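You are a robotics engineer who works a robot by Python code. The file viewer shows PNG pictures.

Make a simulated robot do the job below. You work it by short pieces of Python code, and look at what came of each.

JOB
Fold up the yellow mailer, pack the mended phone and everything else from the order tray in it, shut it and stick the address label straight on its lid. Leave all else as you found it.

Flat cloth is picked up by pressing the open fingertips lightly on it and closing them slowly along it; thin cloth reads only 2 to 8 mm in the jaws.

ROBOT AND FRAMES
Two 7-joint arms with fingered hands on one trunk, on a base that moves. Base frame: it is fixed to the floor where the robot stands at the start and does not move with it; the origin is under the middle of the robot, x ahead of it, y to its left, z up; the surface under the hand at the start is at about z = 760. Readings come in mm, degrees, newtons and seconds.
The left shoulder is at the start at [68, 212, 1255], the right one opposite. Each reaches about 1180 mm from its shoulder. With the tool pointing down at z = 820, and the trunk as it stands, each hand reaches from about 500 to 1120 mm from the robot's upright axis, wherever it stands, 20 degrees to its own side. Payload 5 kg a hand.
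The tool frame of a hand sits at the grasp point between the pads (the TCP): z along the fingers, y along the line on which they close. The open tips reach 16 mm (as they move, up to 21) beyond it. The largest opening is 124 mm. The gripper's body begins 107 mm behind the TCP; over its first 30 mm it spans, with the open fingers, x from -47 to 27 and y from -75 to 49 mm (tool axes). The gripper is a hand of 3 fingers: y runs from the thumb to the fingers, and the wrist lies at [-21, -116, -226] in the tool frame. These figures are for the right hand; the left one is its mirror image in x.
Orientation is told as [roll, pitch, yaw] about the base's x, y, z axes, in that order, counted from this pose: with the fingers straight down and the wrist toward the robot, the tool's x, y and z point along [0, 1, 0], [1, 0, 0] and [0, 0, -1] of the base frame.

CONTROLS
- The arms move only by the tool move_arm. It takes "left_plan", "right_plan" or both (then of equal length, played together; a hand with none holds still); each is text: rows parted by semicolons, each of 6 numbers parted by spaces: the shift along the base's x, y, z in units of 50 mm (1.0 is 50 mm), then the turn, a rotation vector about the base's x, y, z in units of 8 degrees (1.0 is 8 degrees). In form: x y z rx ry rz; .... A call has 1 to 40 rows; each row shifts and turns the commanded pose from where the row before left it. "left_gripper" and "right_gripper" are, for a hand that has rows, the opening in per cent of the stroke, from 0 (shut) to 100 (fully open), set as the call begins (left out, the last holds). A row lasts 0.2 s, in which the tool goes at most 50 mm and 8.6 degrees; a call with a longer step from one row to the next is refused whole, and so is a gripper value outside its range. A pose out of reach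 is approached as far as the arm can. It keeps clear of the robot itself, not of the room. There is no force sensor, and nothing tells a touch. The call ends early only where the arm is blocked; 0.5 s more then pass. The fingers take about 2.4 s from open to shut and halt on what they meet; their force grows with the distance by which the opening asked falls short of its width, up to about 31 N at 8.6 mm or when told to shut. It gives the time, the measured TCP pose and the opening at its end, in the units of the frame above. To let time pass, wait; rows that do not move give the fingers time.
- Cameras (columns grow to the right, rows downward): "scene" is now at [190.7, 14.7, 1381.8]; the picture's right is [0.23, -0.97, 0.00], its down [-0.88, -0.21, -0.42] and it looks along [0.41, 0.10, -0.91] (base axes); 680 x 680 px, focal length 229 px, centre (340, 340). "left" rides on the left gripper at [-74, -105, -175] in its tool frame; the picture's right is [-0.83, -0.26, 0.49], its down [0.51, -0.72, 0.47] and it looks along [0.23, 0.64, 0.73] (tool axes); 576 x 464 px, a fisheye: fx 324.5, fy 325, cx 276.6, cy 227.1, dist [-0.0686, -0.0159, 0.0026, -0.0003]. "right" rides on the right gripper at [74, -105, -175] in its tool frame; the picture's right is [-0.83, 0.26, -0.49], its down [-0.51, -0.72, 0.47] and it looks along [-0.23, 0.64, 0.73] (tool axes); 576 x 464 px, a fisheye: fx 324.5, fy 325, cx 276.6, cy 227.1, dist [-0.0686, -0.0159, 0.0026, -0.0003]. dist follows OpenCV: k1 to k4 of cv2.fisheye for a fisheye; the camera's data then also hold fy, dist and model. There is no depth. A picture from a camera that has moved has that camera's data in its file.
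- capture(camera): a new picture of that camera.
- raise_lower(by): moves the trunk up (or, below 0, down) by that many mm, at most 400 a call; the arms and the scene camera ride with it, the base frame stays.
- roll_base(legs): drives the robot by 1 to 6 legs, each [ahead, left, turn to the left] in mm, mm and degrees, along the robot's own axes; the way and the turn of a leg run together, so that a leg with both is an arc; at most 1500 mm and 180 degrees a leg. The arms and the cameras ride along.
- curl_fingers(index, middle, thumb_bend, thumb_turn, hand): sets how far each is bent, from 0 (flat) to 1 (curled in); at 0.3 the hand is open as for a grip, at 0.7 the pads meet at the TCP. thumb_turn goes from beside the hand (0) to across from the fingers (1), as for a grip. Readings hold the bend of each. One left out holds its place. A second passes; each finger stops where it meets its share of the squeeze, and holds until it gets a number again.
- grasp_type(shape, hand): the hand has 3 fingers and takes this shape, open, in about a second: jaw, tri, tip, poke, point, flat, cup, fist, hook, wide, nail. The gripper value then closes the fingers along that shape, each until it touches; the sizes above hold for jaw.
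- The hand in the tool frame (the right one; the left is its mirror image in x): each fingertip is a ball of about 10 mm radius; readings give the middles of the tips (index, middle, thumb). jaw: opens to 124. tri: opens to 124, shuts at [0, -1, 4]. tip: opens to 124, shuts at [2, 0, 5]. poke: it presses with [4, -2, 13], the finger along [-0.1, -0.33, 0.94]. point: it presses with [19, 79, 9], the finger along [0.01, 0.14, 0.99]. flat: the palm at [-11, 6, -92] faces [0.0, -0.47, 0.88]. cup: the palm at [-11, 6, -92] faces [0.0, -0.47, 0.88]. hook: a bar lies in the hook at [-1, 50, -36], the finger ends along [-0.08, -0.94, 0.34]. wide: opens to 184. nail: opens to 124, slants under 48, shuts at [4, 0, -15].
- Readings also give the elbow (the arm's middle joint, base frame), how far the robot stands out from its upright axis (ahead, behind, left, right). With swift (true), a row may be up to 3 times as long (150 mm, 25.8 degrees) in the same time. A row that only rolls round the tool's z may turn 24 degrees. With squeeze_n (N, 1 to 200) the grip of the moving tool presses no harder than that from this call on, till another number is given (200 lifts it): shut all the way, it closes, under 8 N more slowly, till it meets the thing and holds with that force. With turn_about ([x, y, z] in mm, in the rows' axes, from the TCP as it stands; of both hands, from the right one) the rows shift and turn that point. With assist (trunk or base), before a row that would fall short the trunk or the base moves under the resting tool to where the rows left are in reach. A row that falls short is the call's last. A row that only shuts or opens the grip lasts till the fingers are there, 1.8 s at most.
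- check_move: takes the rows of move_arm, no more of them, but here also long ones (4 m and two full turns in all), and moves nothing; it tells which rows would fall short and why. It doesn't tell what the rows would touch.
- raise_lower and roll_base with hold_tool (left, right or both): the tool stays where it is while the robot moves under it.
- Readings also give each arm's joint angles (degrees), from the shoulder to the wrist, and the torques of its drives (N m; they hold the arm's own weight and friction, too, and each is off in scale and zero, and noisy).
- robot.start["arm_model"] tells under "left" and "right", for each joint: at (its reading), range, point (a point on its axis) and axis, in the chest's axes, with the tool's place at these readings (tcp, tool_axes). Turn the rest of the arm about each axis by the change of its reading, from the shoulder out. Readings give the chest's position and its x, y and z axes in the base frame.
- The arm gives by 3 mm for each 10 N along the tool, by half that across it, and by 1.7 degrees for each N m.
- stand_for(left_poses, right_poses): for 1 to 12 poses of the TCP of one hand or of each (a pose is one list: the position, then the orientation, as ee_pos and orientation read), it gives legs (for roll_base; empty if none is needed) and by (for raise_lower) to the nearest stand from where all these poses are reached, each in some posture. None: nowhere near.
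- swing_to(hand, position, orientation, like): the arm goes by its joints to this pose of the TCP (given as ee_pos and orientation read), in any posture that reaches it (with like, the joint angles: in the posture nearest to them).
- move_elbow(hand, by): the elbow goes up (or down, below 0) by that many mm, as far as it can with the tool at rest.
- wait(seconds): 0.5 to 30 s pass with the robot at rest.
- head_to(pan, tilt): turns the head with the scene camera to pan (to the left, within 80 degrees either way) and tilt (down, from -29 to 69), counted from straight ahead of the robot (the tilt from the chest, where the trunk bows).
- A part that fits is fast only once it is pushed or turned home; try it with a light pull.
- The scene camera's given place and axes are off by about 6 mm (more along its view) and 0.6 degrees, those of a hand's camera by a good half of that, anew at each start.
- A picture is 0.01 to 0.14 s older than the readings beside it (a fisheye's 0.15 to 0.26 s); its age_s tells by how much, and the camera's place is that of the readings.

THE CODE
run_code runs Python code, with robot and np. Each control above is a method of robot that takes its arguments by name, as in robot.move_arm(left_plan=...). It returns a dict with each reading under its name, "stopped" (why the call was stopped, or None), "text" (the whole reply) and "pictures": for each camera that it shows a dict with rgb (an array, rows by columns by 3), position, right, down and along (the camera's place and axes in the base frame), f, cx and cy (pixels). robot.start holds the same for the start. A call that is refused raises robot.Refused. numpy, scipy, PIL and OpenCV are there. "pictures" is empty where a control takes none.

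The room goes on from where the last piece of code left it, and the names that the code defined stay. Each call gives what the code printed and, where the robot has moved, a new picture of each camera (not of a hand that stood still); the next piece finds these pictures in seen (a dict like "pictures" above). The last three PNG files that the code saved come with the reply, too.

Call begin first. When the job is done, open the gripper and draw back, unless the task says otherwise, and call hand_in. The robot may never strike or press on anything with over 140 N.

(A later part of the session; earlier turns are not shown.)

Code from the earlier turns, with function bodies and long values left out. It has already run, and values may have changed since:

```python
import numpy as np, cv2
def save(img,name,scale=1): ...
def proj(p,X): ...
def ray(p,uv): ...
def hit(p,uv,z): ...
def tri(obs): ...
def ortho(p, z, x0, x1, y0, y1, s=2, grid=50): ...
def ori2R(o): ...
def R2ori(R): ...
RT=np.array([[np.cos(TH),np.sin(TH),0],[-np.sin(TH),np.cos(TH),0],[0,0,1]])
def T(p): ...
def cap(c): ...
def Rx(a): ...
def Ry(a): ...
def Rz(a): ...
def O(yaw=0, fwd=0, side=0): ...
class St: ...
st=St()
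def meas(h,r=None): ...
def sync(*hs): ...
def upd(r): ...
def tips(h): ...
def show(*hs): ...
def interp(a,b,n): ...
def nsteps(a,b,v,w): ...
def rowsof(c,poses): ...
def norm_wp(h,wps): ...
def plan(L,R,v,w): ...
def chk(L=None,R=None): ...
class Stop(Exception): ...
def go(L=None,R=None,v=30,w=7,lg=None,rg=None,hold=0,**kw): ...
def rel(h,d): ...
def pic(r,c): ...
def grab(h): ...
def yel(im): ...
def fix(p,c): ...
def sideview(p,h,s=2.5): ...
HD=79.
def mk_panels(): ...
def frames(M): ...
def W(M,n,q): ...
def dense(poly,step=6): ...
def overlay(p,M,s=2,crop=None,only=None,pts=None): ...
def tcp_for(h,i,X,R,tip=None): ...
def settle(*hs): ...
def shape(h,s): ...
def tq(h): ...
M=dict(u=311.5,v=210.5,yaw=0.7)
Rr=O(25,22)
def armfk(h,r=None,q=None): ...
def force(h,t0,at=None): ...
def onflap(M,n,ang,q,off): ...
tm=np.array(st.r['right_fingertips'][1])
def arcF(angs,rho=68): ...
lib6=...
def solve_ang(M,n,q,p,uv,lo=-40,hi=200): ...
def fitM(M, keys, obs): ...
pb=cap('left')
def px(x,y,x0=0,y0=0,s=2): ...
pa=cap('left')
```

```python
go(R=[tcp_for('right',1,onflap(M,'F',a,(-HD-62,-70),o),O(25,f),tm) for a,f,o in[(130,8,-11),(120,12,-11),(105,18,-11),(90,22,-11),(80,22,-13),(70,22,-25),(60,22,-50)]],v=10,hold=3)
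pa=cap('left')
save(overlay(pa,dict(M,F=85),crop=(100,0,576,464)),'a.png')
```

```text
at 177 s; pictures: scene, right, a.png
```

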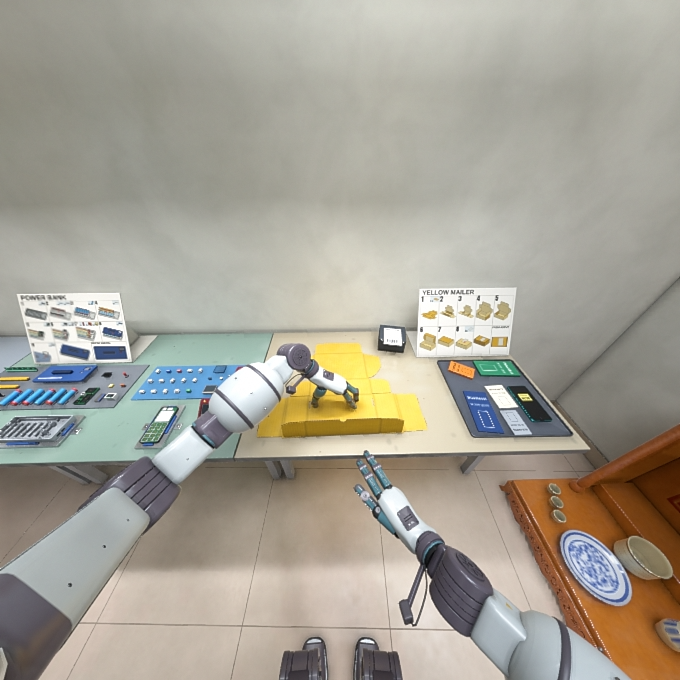

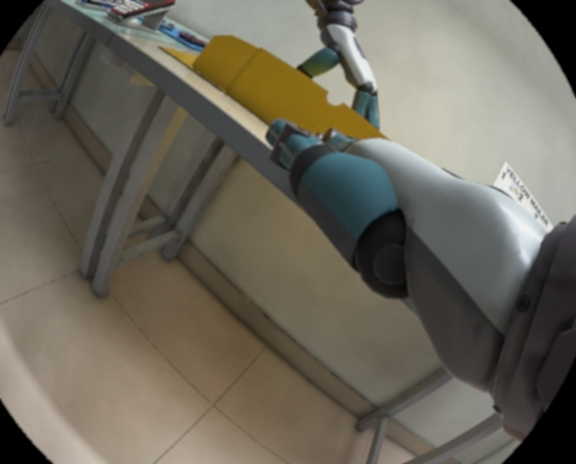

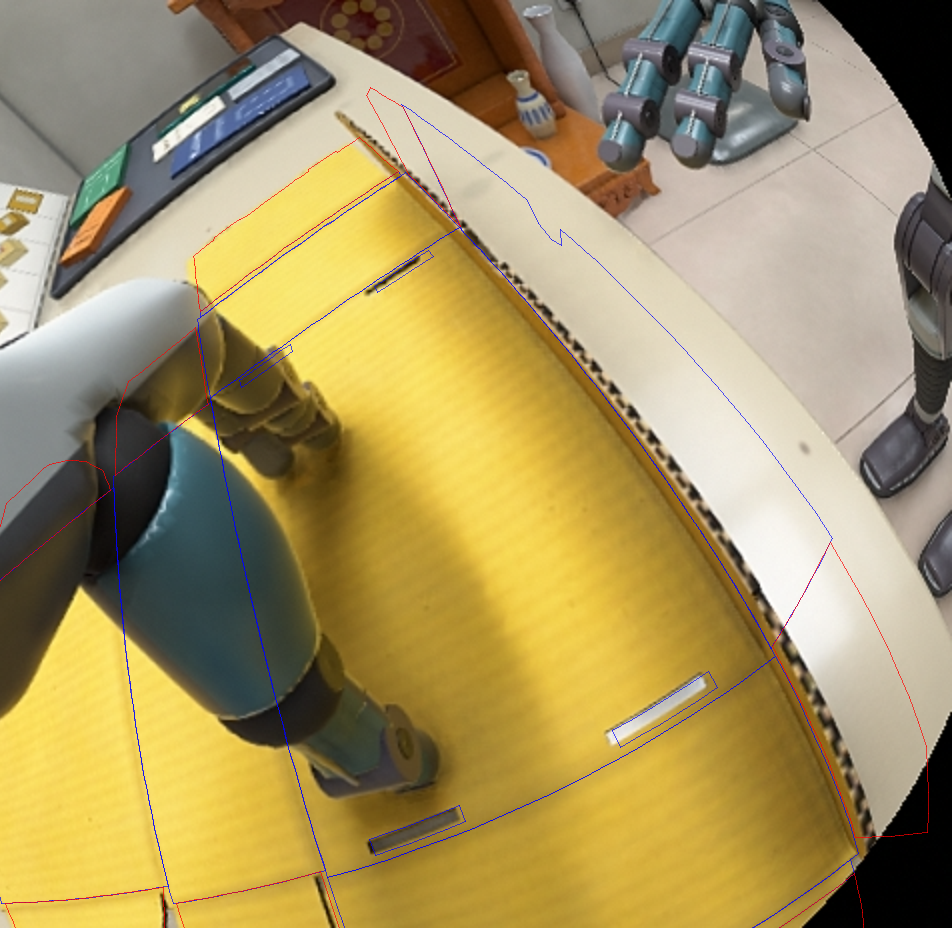

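```python
M['F']=98
lib7=r'''
def Hd(yaw,inc,roll=0): return Rz(yaw)@Ry(inc)@Rx(roll)@O(0,35.4)
def basepose(P_):
    return list(map(float,RT.T@P_[0])),list(map(float,R2ori(RT.T@P_[1])))
def swing(h,P_,like=None):
    p,o=basepose(P_); kw={} if like is None else dict(like=like)
    r=upd(robot.swing_to(hand=h,position=p,orientation=o,**kw))
    if r['stopped']: print('STOPPED',r['stopped']); sync(h); raise Stop()
    st.cmd[h]=(np.array(P_[0],float),P_[1]); return r
def ctext(L=None,R=None):
    t=chk(L,R)['text']; print('\n'.join(l for l in t.split('\n') if 'fingertips' not in l))
'''
open('lib.py','a').write(lib7); exec(lib7)
path=[tcp_for('right',1,[200,30,900],Hd(30,15,0),tm),tcp_for('right',1,[350,-20,930],Hd(60,15,90),tm),tcp_for('right',1,[430,-10,880],Hd(85,22,180),tm),tcp_for('right',1,[430,-10,772],Hd(85,25,180),tm),tcp_for('right',1,[430,120,772],Hd(90,20,180),tm),tcp_for('right',1,[370,120,815],Hd(100,15,180),tm)]
ctext(R=path)
show('right')
```

```text
every row is in reach
right pos [ 60.3 101.4 721.4] err [0.3 1.1 2.6] rerr [-0.1 -0.   0.1] gap 118.8 tips [[143.3, 158.2, 794.8], [168.6, 135.8, 792.6], [77.4, 165.5, 801.2]] q [-9.7, 41.4, -30.4, 128.3, -21.3, -29.9, 43.9] elb [-416.  -305.9  979.6]
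at 179 s; pictures: scene
```

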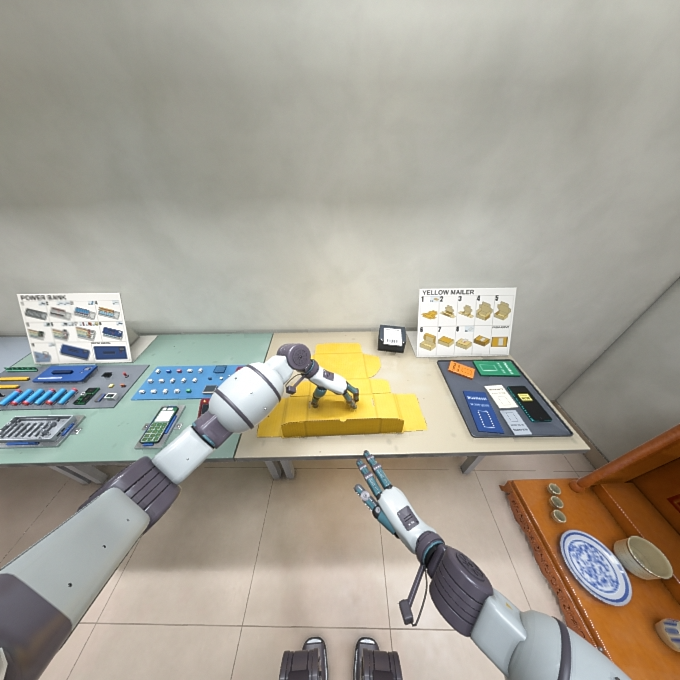

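```python
go(R=tcp_for('right',1,[140,100,890],Hd(30,15,0),tm),L=([350,235,800],None),v=20)
go(L=([335,250,800],O(-35,0)),v=15)
shape('left','jaw')
go(L=[([335,250,782],None),([335,250,772],None)],v=10)
go(R=path[:3],v=25)
go(R=tcp_for('right',1,[432,-15,800],Hd(88,27,180),tm),v=15)
settle('right'); show()
pa=cap('left'); save(overlay(pa,M,crop=(200,0,576,300),s=3),'a.png')
```

```text
left pos [334.6 250.1 776.7] err [-0.4  0.1  4.7] rerr [-0.2 -0.8 -0.2] gap 119.1 tips [[387.5, 202.0, 773.8], [401.7, 221.0, 772.4], [275.2, 292.2, 773.7]] q [37.6, 24.9, -36.5, 105.4, 28.2, -67.1, 6.2] elb [-90.1 604.5 913.5]
right pos [445.7 -54.6 928.8] err [0. 0. 0.] rerr [0. 0. 0.] gap 118.8 tips [[463.0, -27.5, 808.5], [432.4, -14.6, 801.4], [495.6, -76.0, 840.3]] q [57.4, 41.1, -42.6, 55.1, 137.5, -83.6, 77.4] elb [ -10.2 -296.  1051.6]
at 196 s; pictures: scene, right, left, a.png
```

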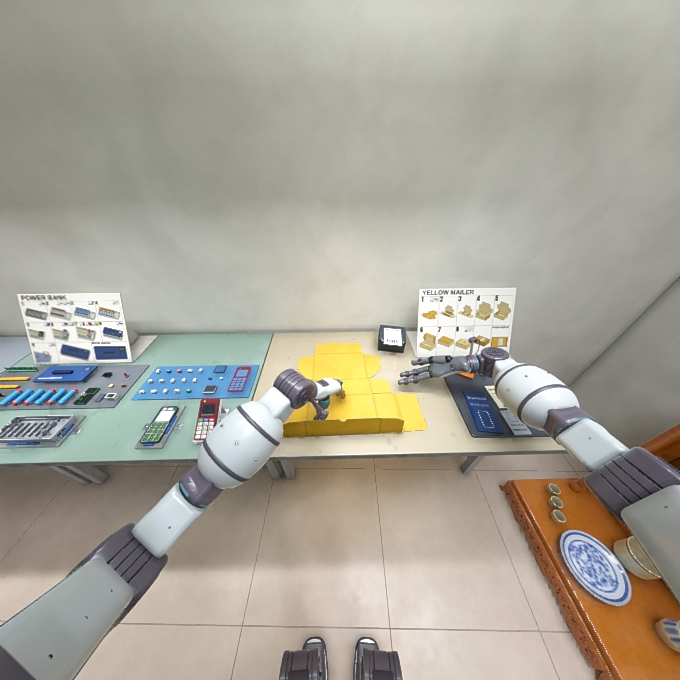

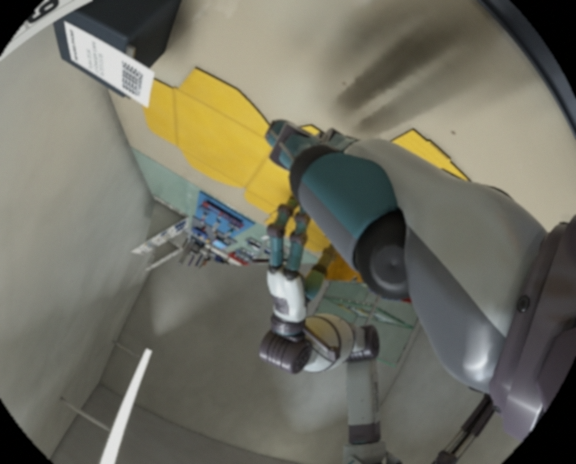

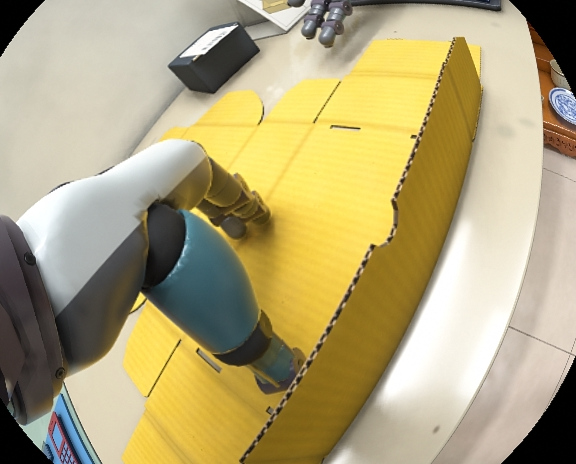

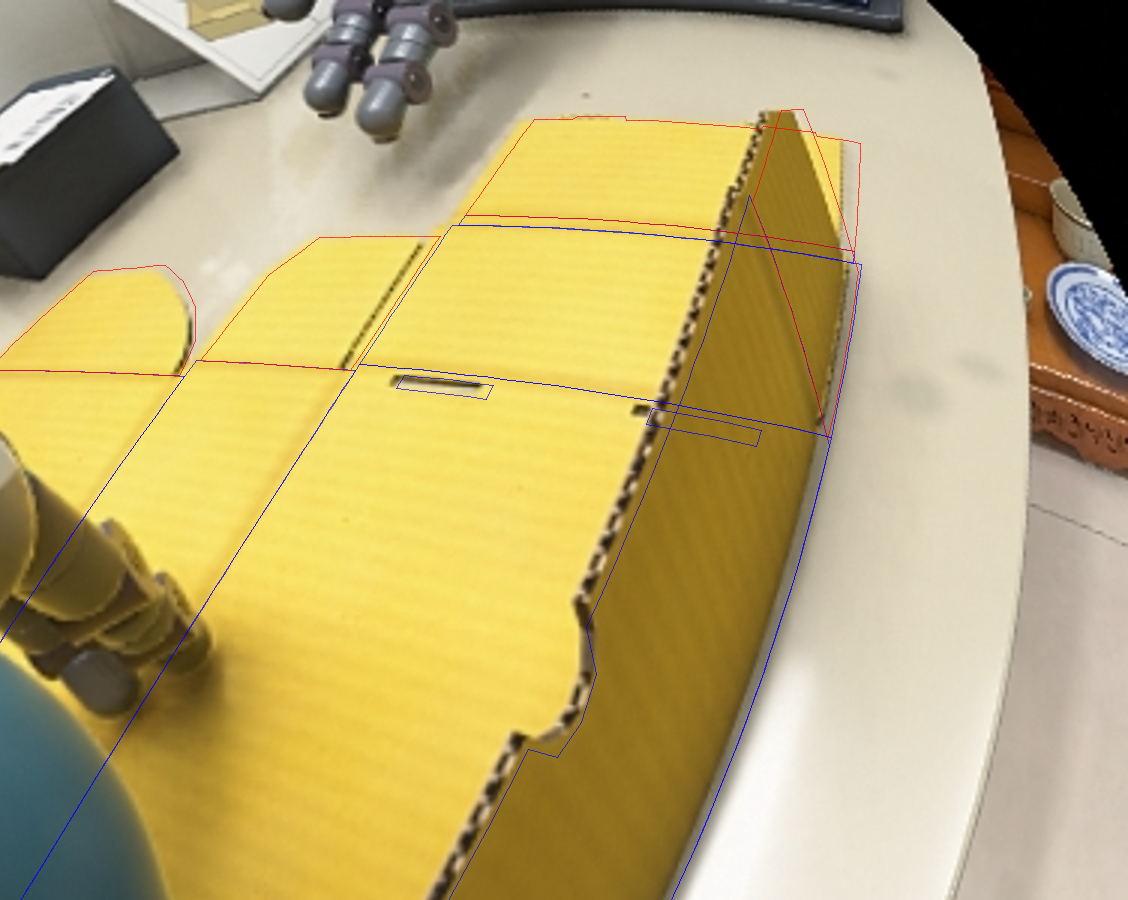

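```python
fitM(M,['u','v','yaw','F'],[(pa,'base',(59,-117),px(392,381,200,0,3)),(pa,'base',(26,-117),px(482,387,200,0,3)),(pa,'base',(-26,-117),px(634,409,200,0,3)),(pa,'base',(59,117),(198,350)),(pa,'base',(26,117),(220,371)),(pa,'F',(-156,10),px(515,736,200,0,3)),(pa,'F',(-156,-10),px(580,600,200,0,3)),(pa,'IR',(74,-284),px(523,120,200,0,3))])
Rs=Hd(88,27,180)
tm=np.array(st.r['right_fingertips'][1])
go(R=tcp_for('right',1,[432,-5,780],Rs,tm),v=8,hold=1); t0=tq('right')
for z in [776,774,772,770,768]:
    go(R=tcp_for('right',1,[432,-5,z],Rs,tm),hold=1)
    print(z,tips('right')[1],meas('right')[0]-st.cmd['right'][0],st.r['right_fingertips'][1],force('right',t0,tips('right')[1]))
```

```text
{'u': 321.6, 'v': 207.8, 'yaw': 2.5, 'F': 98.5} res [-0.  -0.6 -0.4  0.3  1.7  0.1 -2.3 -0.1 -0.2  0.7  1.7 -2.8 -1.4  2.6 -0.4 -0.2]
776 [433.5  -4.4 776. ] [ 1.4  0.4 -0.1] [-14.8, 131.2, -23.8] [ 0.5  0.6 -0.2]
774 [432.4  -3.4 774. ] [0.5 1.6 0. ] [-14.8, 131.2, -23.8] [ 0.5  1.  -1.1]
772 [431.3  -5.3 770.8] [-0.6 -0.3 -1.2] [-14.8, 131.2, -23.8] [ 0.2  0.4 -0.3]
770 [432.9  -4.4 769.7] [ 1.1  0.6 -0.3] [-14.8, 131.2, -23.8] [ 0.9  0.7 -1.1]
768 [432.4  -4.8 768.4] [ 0.5  0.1 -0.2] [-14.9, 130.7, -23.4] [ 0.4  0.7 -0.1]
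at 200 s; pictures: scene, right
```

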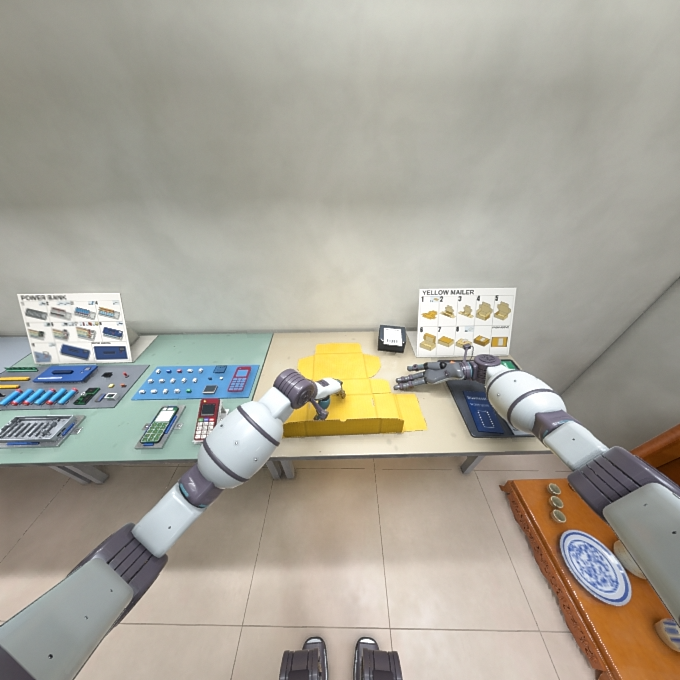

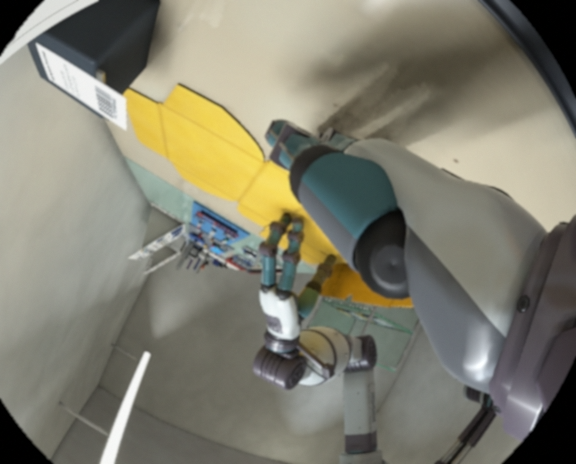

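```python
go(R=tcp_for('right',1,[432,-5,765.5],Rs,tm),hold=1)
print(tips('right')[1],st.r['right_fingertips'][1])
ims=[overlay(cap('left'),None,crop=(240,0,440,140),s=3)]
for v in [5,15,30]:
    go(R=tcp_for('right',1,[432,v,765.5],Rs,tm),v=4,hold=1)
    print(v,tips('right')[1],meas('right')[0]-st.cmd['right'][0],st.r['right_fingertips'][1],force('right',t0,tips('right')[1]))
    ims.append(overlay(cap('left'),None,crop=(240,0,440,140),s=3))
save(np.vstack([np.hstack(ims[:2]),np.hstack(ims[2:])]),'a.png')
```

```text
[430.3  -5.3 768.5] [-15.1, 128.7, -22.7]
5 [431.    4.  769.3] [-0.9 -0.6  2.1] [-15.0, 129.5, -23.6] [ 0.1 -2.3  5.4]
15 [430.3  10.8 770.5] [-0.9 -2.6  3.9] [-15.5, 129.9, -22.4] [ 0.  -8.   9.4]
30 [432.9  24.9 771.5] [ 1.5 -3.8  4.8] [-15.5, 129.9, -22.4] [ 0.9 -7.8 11.1]
at 205 s; pictures: scene, right, a.png
```

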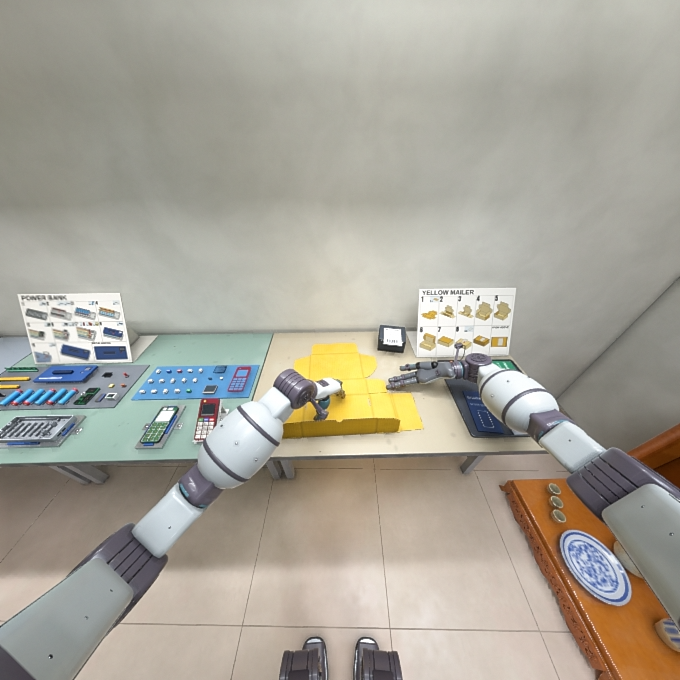

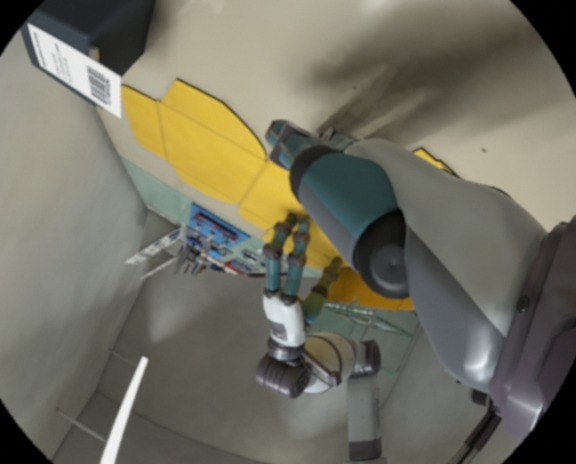

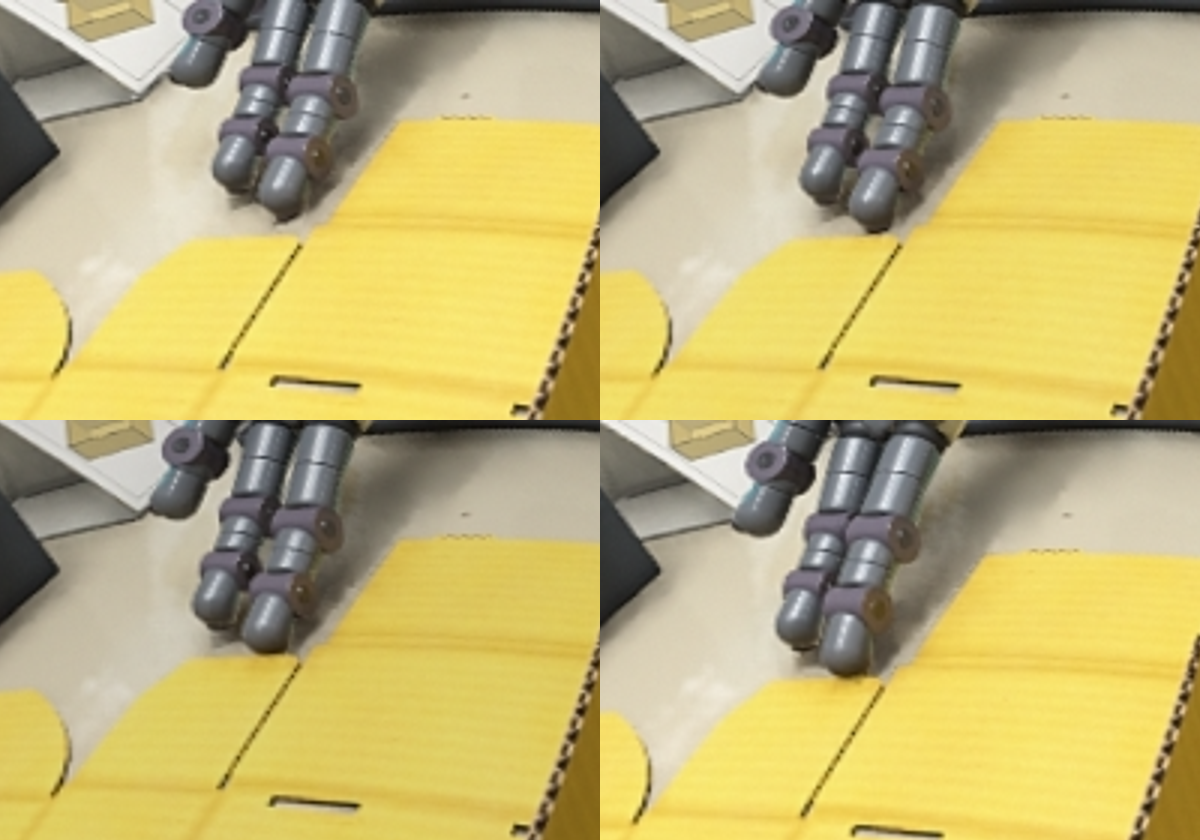

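```python
ims=[]
for v,z in [(29,772),(29,778),(30,786),(34,795)]:
    go(R=tcp_for('right',1,[432,v,z],Rs,tm),v=3,hold=1)
    print(v,tips('right')[1],meas('right')[0]-st.cmd['right'][0],st.r['right_fingertips'][1],force('right',t0,tips('right')[1]))
    ims.append(overlay(cap('left'),None,crop=(240,0,440,140),s=3))
save(np.vstack([np.hstack(ims[:2]),np.hstack(ims[2:])]),'a.png')
```

```text
29 [432.6  23.7 768.4] [ 1.  -1.3  2. ] [-15.4, 134.3, -29.7] [ 0.4 -1.9  6.3]
29 [429.8  25.9 772.4] [-0.3 -0.8  0.1] [-16.7, 135.2, -28.3] [ 0.1  0.4 -1.6]
30 [431.7  28.1 791.1] [-0.1 -1.7  0.2] [-14.8, 127.1, -19.7] [ 0.1 -3.1 -0.1]
34 [433.2  27.9 793.6] [ 0.4 -2.5  0.6] [-14.4, 131.8, -25.6] [ 0.3 -4.5  0. ]
at 210 s; pictures: scene, right, left, a.png
```

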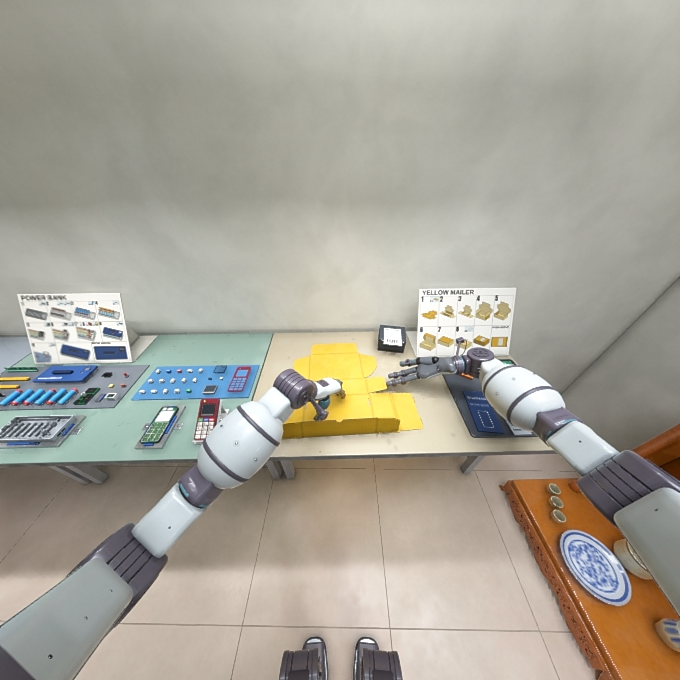

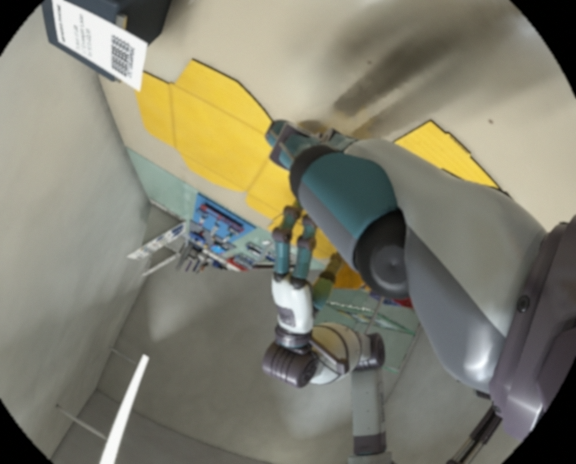

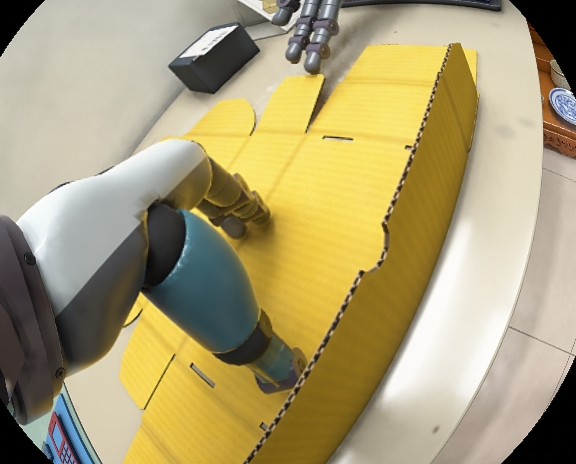

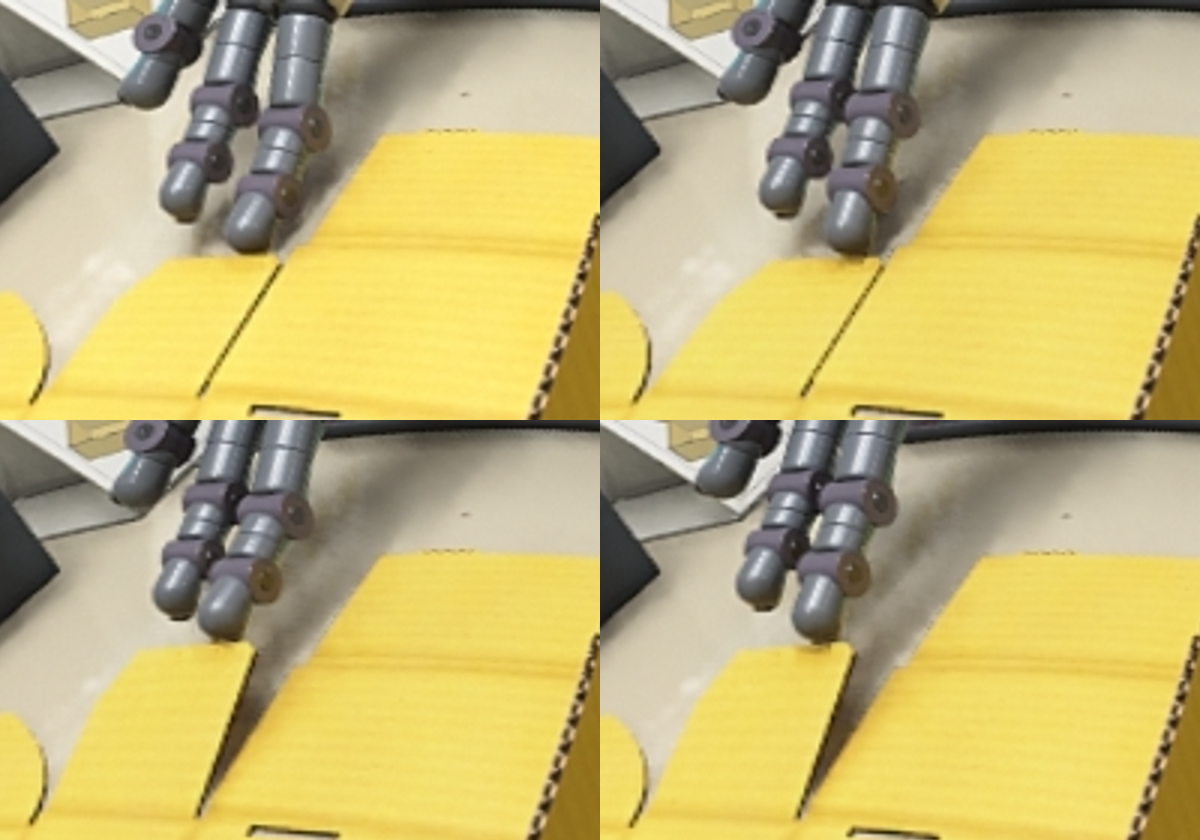

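```python
pa=cap('left')
fitM(M,['u','v','yaw','F','eBR'],[(pa,'base',(59,-117),(323,137.5)),(pa,'base',(26,-117),(352.5,139)),(pa,'base',(-26,-117),(405,146.5)),(pa,'base',(59,117),(191,366)),(pa,'base',(26,117),(213,386)),(pa,'F',(-156,10),(362,272)),(pa,'F',(-156,-10),(385,223)),(pa,'IR',(74,-284),(366,45)),(pa,'eBR',(81,-194),px(855-600,645-420,240,0,3))])
E0=W(M,'eBR',(108,-194)); tip0=tips('right')[1]; c0=st.cmd['right'][0].copy(); print(E0,tip0,tip0-E0)
wps=[]
for a in [M['eBR']+(55-M['eBR'])*k/5 for k in range(1,6)]:
    wps.append((c0+onflap(M,'eBR',a,(108,-194),0)-E0+[0,-1,-1.5],Rs))
go(R=wps,v=4,hold=1)
ims=[overlay(cap('left'),dict(M,eBR=55),crop=(240,0,440,160),s=3)]
print(tips('right')[1],force('right',t0,tips('right')[1]))
go(R=wps[::-1][1:3]+[(wps[2][0]+[0,-30,-5],Rs)],v=6,hold=1)
pa=cap('left')
ims+=[overlay(pa,dict(M,eBR=18),crop=(240,0,440,160),s=3)]
save(np.hstack(ims),'a.png')
```

```text
{'u': 319.3, 'v': 219.8, 'yaw': 3.7, 'F': 97.3, 'eBR': 17.0} res [-1.1 -0.2 -0.7  1.2  0.5  0.8 -0.9 -1.2  1.   0.7  1.9 -3.3 -1.6  3.3  0.1  0.6  0.8 -0.8]
[439.4  36.4 783.6] [433.2  27.9 793.6] [-6.2 -8.5  9.9]
[429.6  60.7 832.4] [-0.8  1.3 -1.5]
at 216 s; pictures: scene, right, a.png
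```

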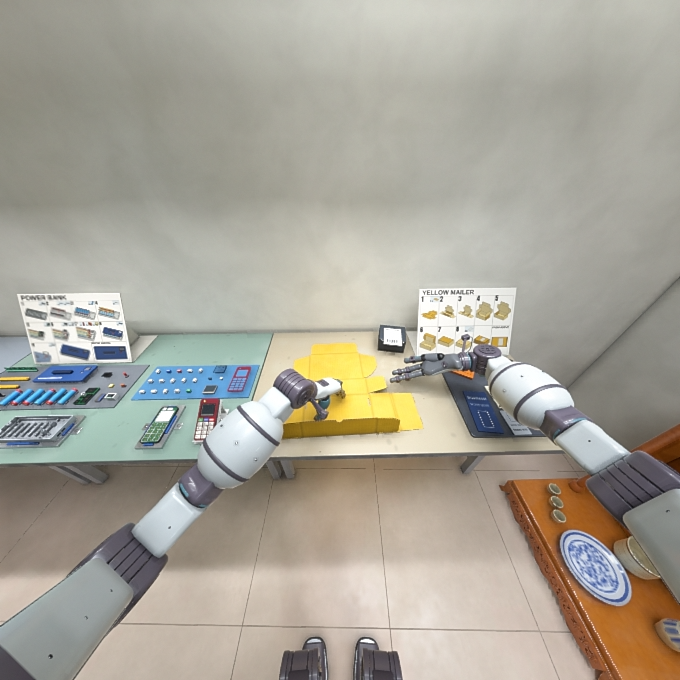

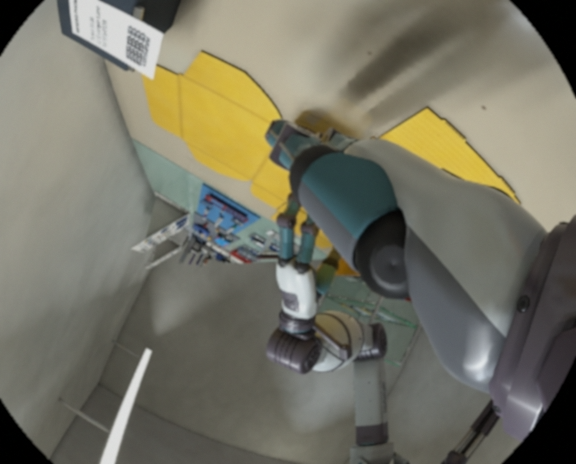

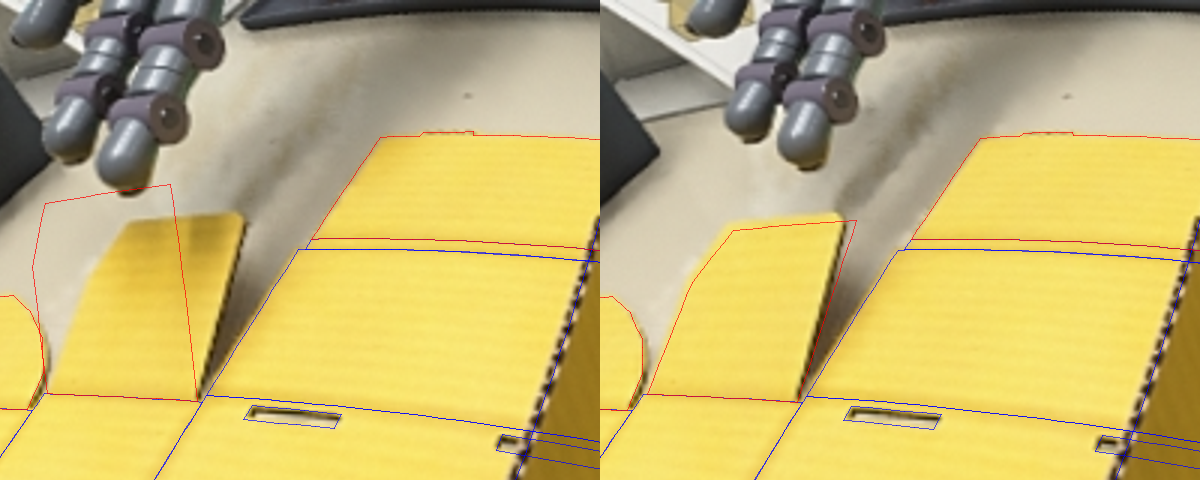

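```python
M['eBR']=23
def B(a,b,z): 
    X=W(M,'base',(a,b)); X[2]=z; return X
go(L=([335,250,795],None),v=15); 
go(L=[([335,250,810],None),(B(-20,15,810),O(-86,0))],v=15)
shape('left','jaw')
go(L=[(B(-20,15,782),None),(B(-20,15,770),None)],v=10,hold=1); show('left')
Rs=Hd(92,22,180)
go(R=[tcp_for('right',1,B(115,-225,790),Rs,tm),tcp_for('right',1,B(115,-210,771),Rs,tm)],v=10,hold=1)
t0=tq('right')
for b,z in [(-180,771),(-150,771),(-125,772),(-100,774)]:
    go(R=tcp_for('right',1,B(115,b,z),Rs,tm),v=7,hold=1)
    f=force('right',t0,tips('right')[1])
    print(b,tips('right')[1],meas('right')[0]-st.cmd['right'][0],st.r['right_fingertips'][1],f)
    if np.linalg.norm(f)>7: break
save(overlay(cap('left'),M),'a.png')
```

```text
left pos [297.7 234.7 777. ] err [-0.7  1.2  7. ] rerr [-1.2 -0.4 -0.1] gap 122.6 tips [[293.8, 163.3, 774.6], [317.5, 165.3, 774.6], [293.0, 307.2, 773.5]] q [47.8, 29.0, -44.4, 96.4, 67.9, -70.8, -46.7] elb [-31.3 635.7 964.3]
-180 [446.1  48.  772.8] [0.8 0.2 1.5] [-15.1, 131.1, -23.5] [-0.  -1.1 -0.1]
-150 [443.4  76.3 769.2] [ 0.2 -0.4 -0.5] [-15.1, 132.0, -25.0] [-0.9 -2.7 -1. ]
-125 [443.2  97.3 771.4] [ 1.4 -1.4 -0.3] [-15.4, 129.9, -25.1] [-0.4 -5.5 -1.4]
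-100 [442.9 122.4 772.3] [ 1.8 -3.1 -0.9] [-14.9, 131.3, -22.9] [ 0.7 -9.1  0.9]
at 231 s; pictures: scene, right, left, a.png
```

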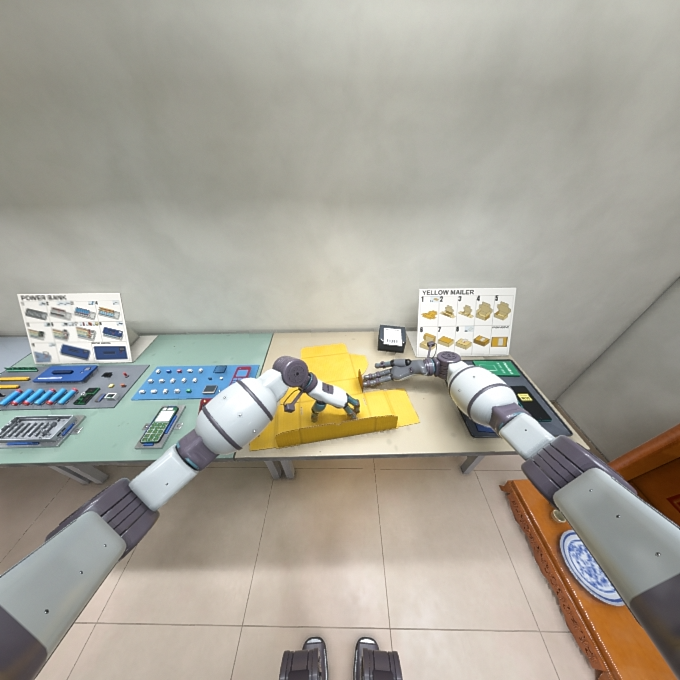

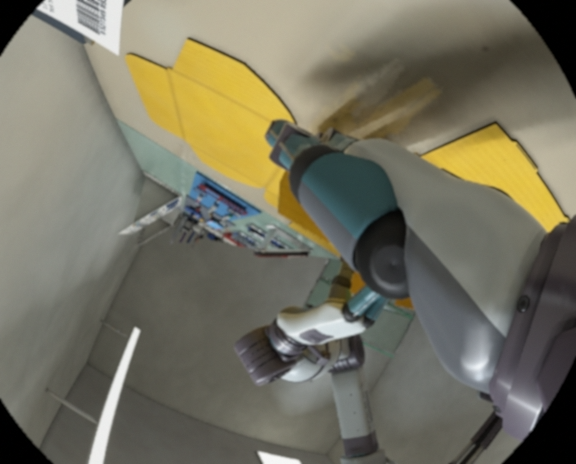

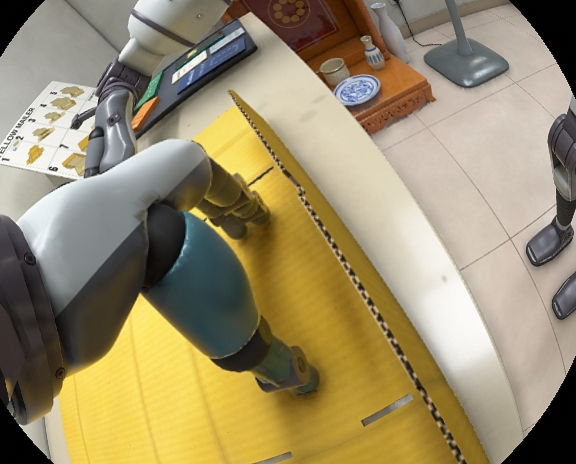

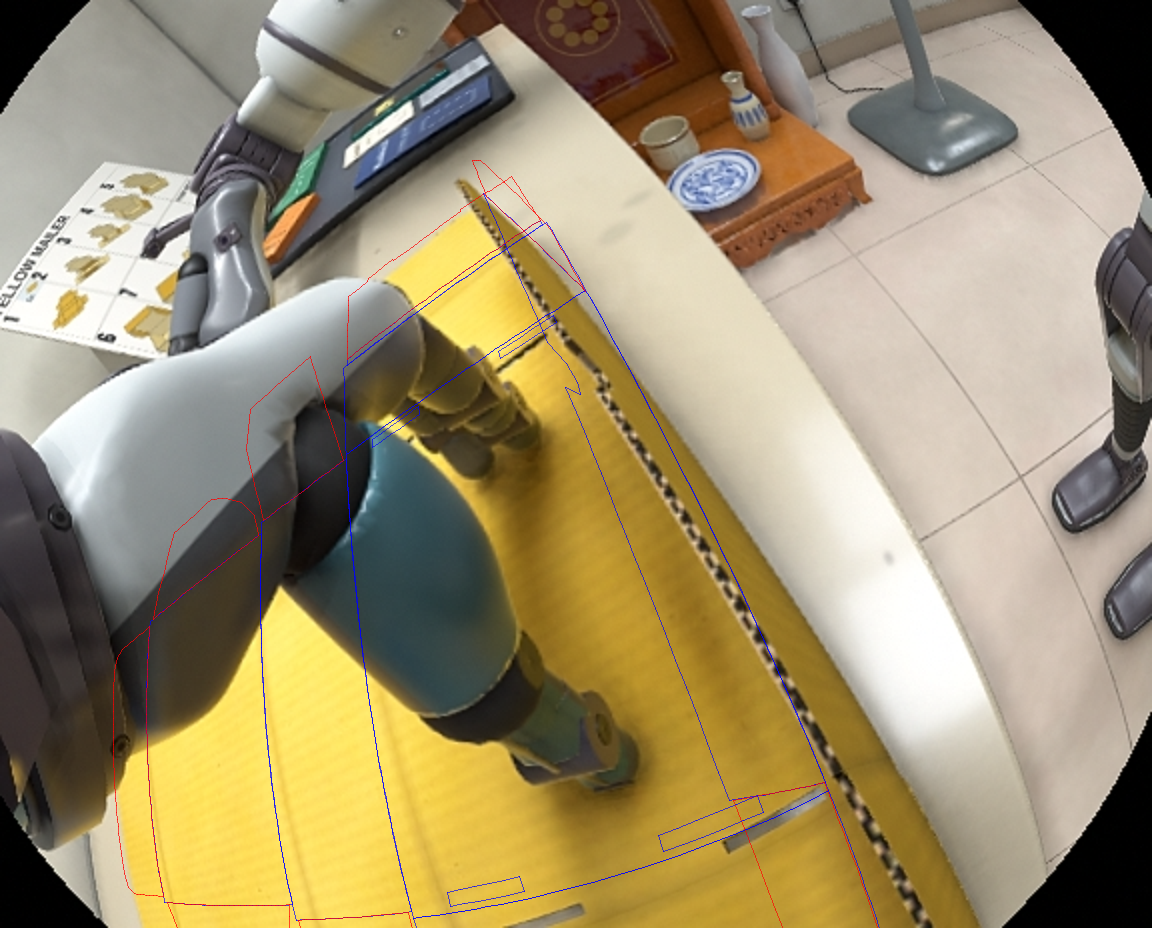

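```python
go(R=[tcp_for('right',1,B(115,-150,774),Rs,tm),tcp_for('right',1,B(115,-215,785),Rs,tm)],v=10,hold=1)
go(L=[(B(-20,15,800),None),(B(-10,15,860),None),([350,260,880],O(-35,0))],v=20)
pa=cap('left')
save(overlay(pa,None),'a.png')
```

```text
at 239 s; pictures: scene, right, left, a.png
```

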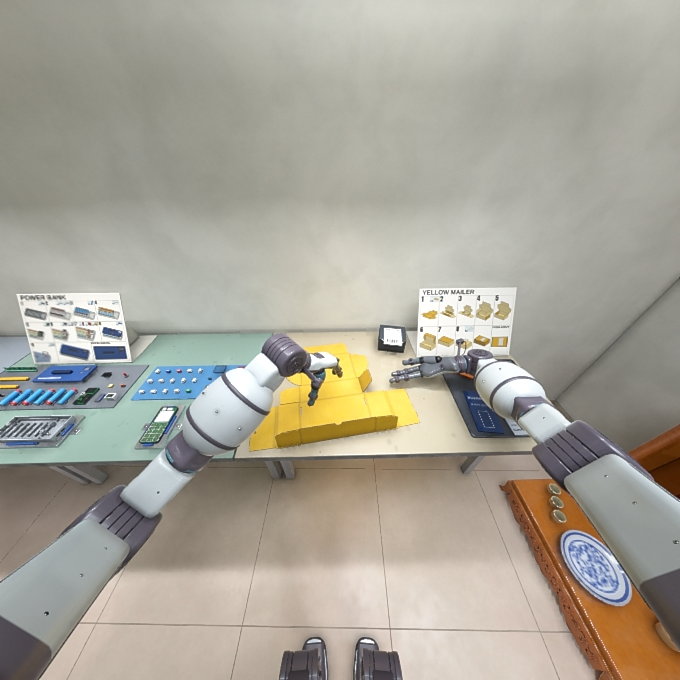

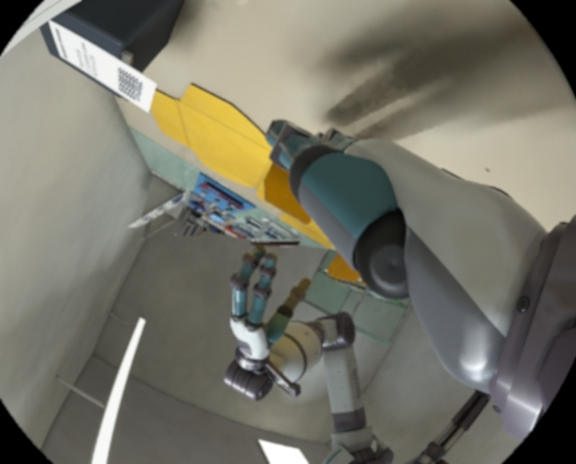

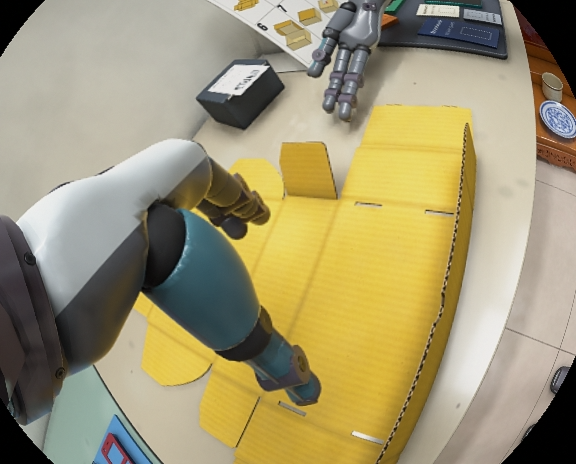

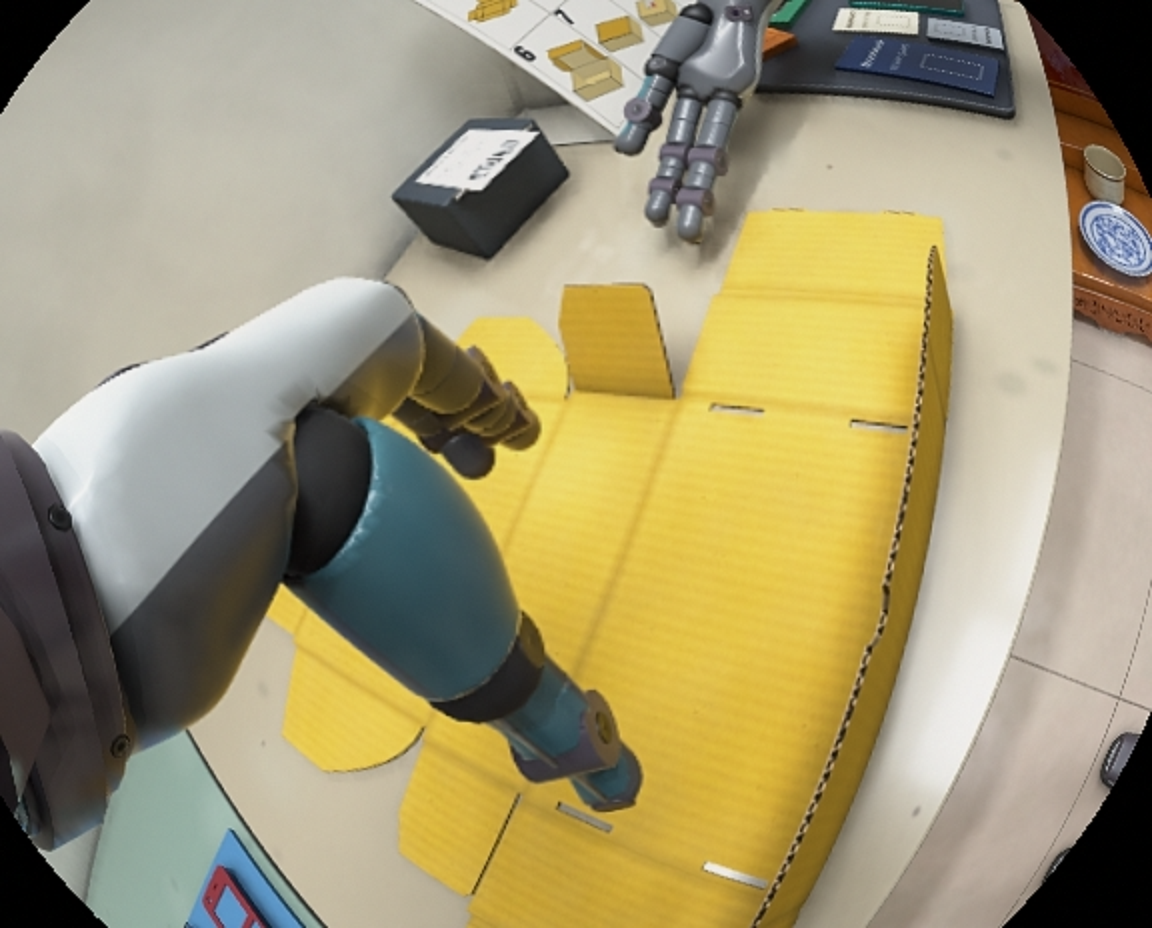

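```python
M.update(yaw=10,eBR=65)
fitM(M,['u','v','yaw','F','eBR'],[(pa,'base',(59,-117),px(711,407)),(pa,'base',(26,-117),px(763,411)),(pa,'base',(-26,-117),px(851,423)),(pa,'base',(59,117),px(559,806)),(pa,'base',(26,117),px(611,830)),(pa,'base',(-26,117),px(704,866)),(pa,'F',(-156,10),px(879,641)),(pa,'F',(-156,-10),px(886,586)),(pa,'IR',(74,-284),px(747,212)),(pa,'IR',(-74,-284),px(943,218)),(pa,'eBR',(81,-194),px(650,284)),(pa,'wL',(280,180.5),px(283,733))])
go(R=tcp_for('right',1,[430,-20,880],Rs,tm),v=20)
go(L=[(B(-15,35,880),O(-90+M['yaw'],0)),(B(-15,35,800),None)],v=20)
shape('left','jaw')
go(L=[(B(-15,35,782),None),(B(-15,35,773),None)],v=10,hold=1)
M2=dict(M,u=315,v=205,yaw=0)
X=W(M2,'base',(-15,35)); X[2]=773
go(L=(X,O(-90,0)),v=5,w=2,hold=1)
M=M2
go(L=rel('left',[0,0,-3]))
show('left')
pa=cap('left'); save(overlay(pa,M),'a.png')
```

```text
{'u': 314.6, 'v': 228.9, 'yaw': 12.0, 'F': 95.0, 'eBR': 64.7} res [-0.5  0.4 -0.1  1.1 -0.2  0.  -0.4 -1.5  0.5 -1.4  0.4 -1.2 -1.9  0.4  1.8  0.5  0.4  0.9 -0.4  0.2  0.7  0.8  1.8  1.2]
left pos [301.3 240.9 776.8] err [1.3 0.9 6.8] rerr [-0.9 -0.5  0.2] gap 118.9 tips [[292.7, 170.0, 774.0], [318.1, 168.7, 773.2], [301.0, 313.4, 773.5]] q [49.3, 29.7, -45.6, 95.2, 70.7, -71.6, -50.7] elb [-23.5 637.4 969.1]
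at 247 s; pictures: scene, right, left, a.png
```

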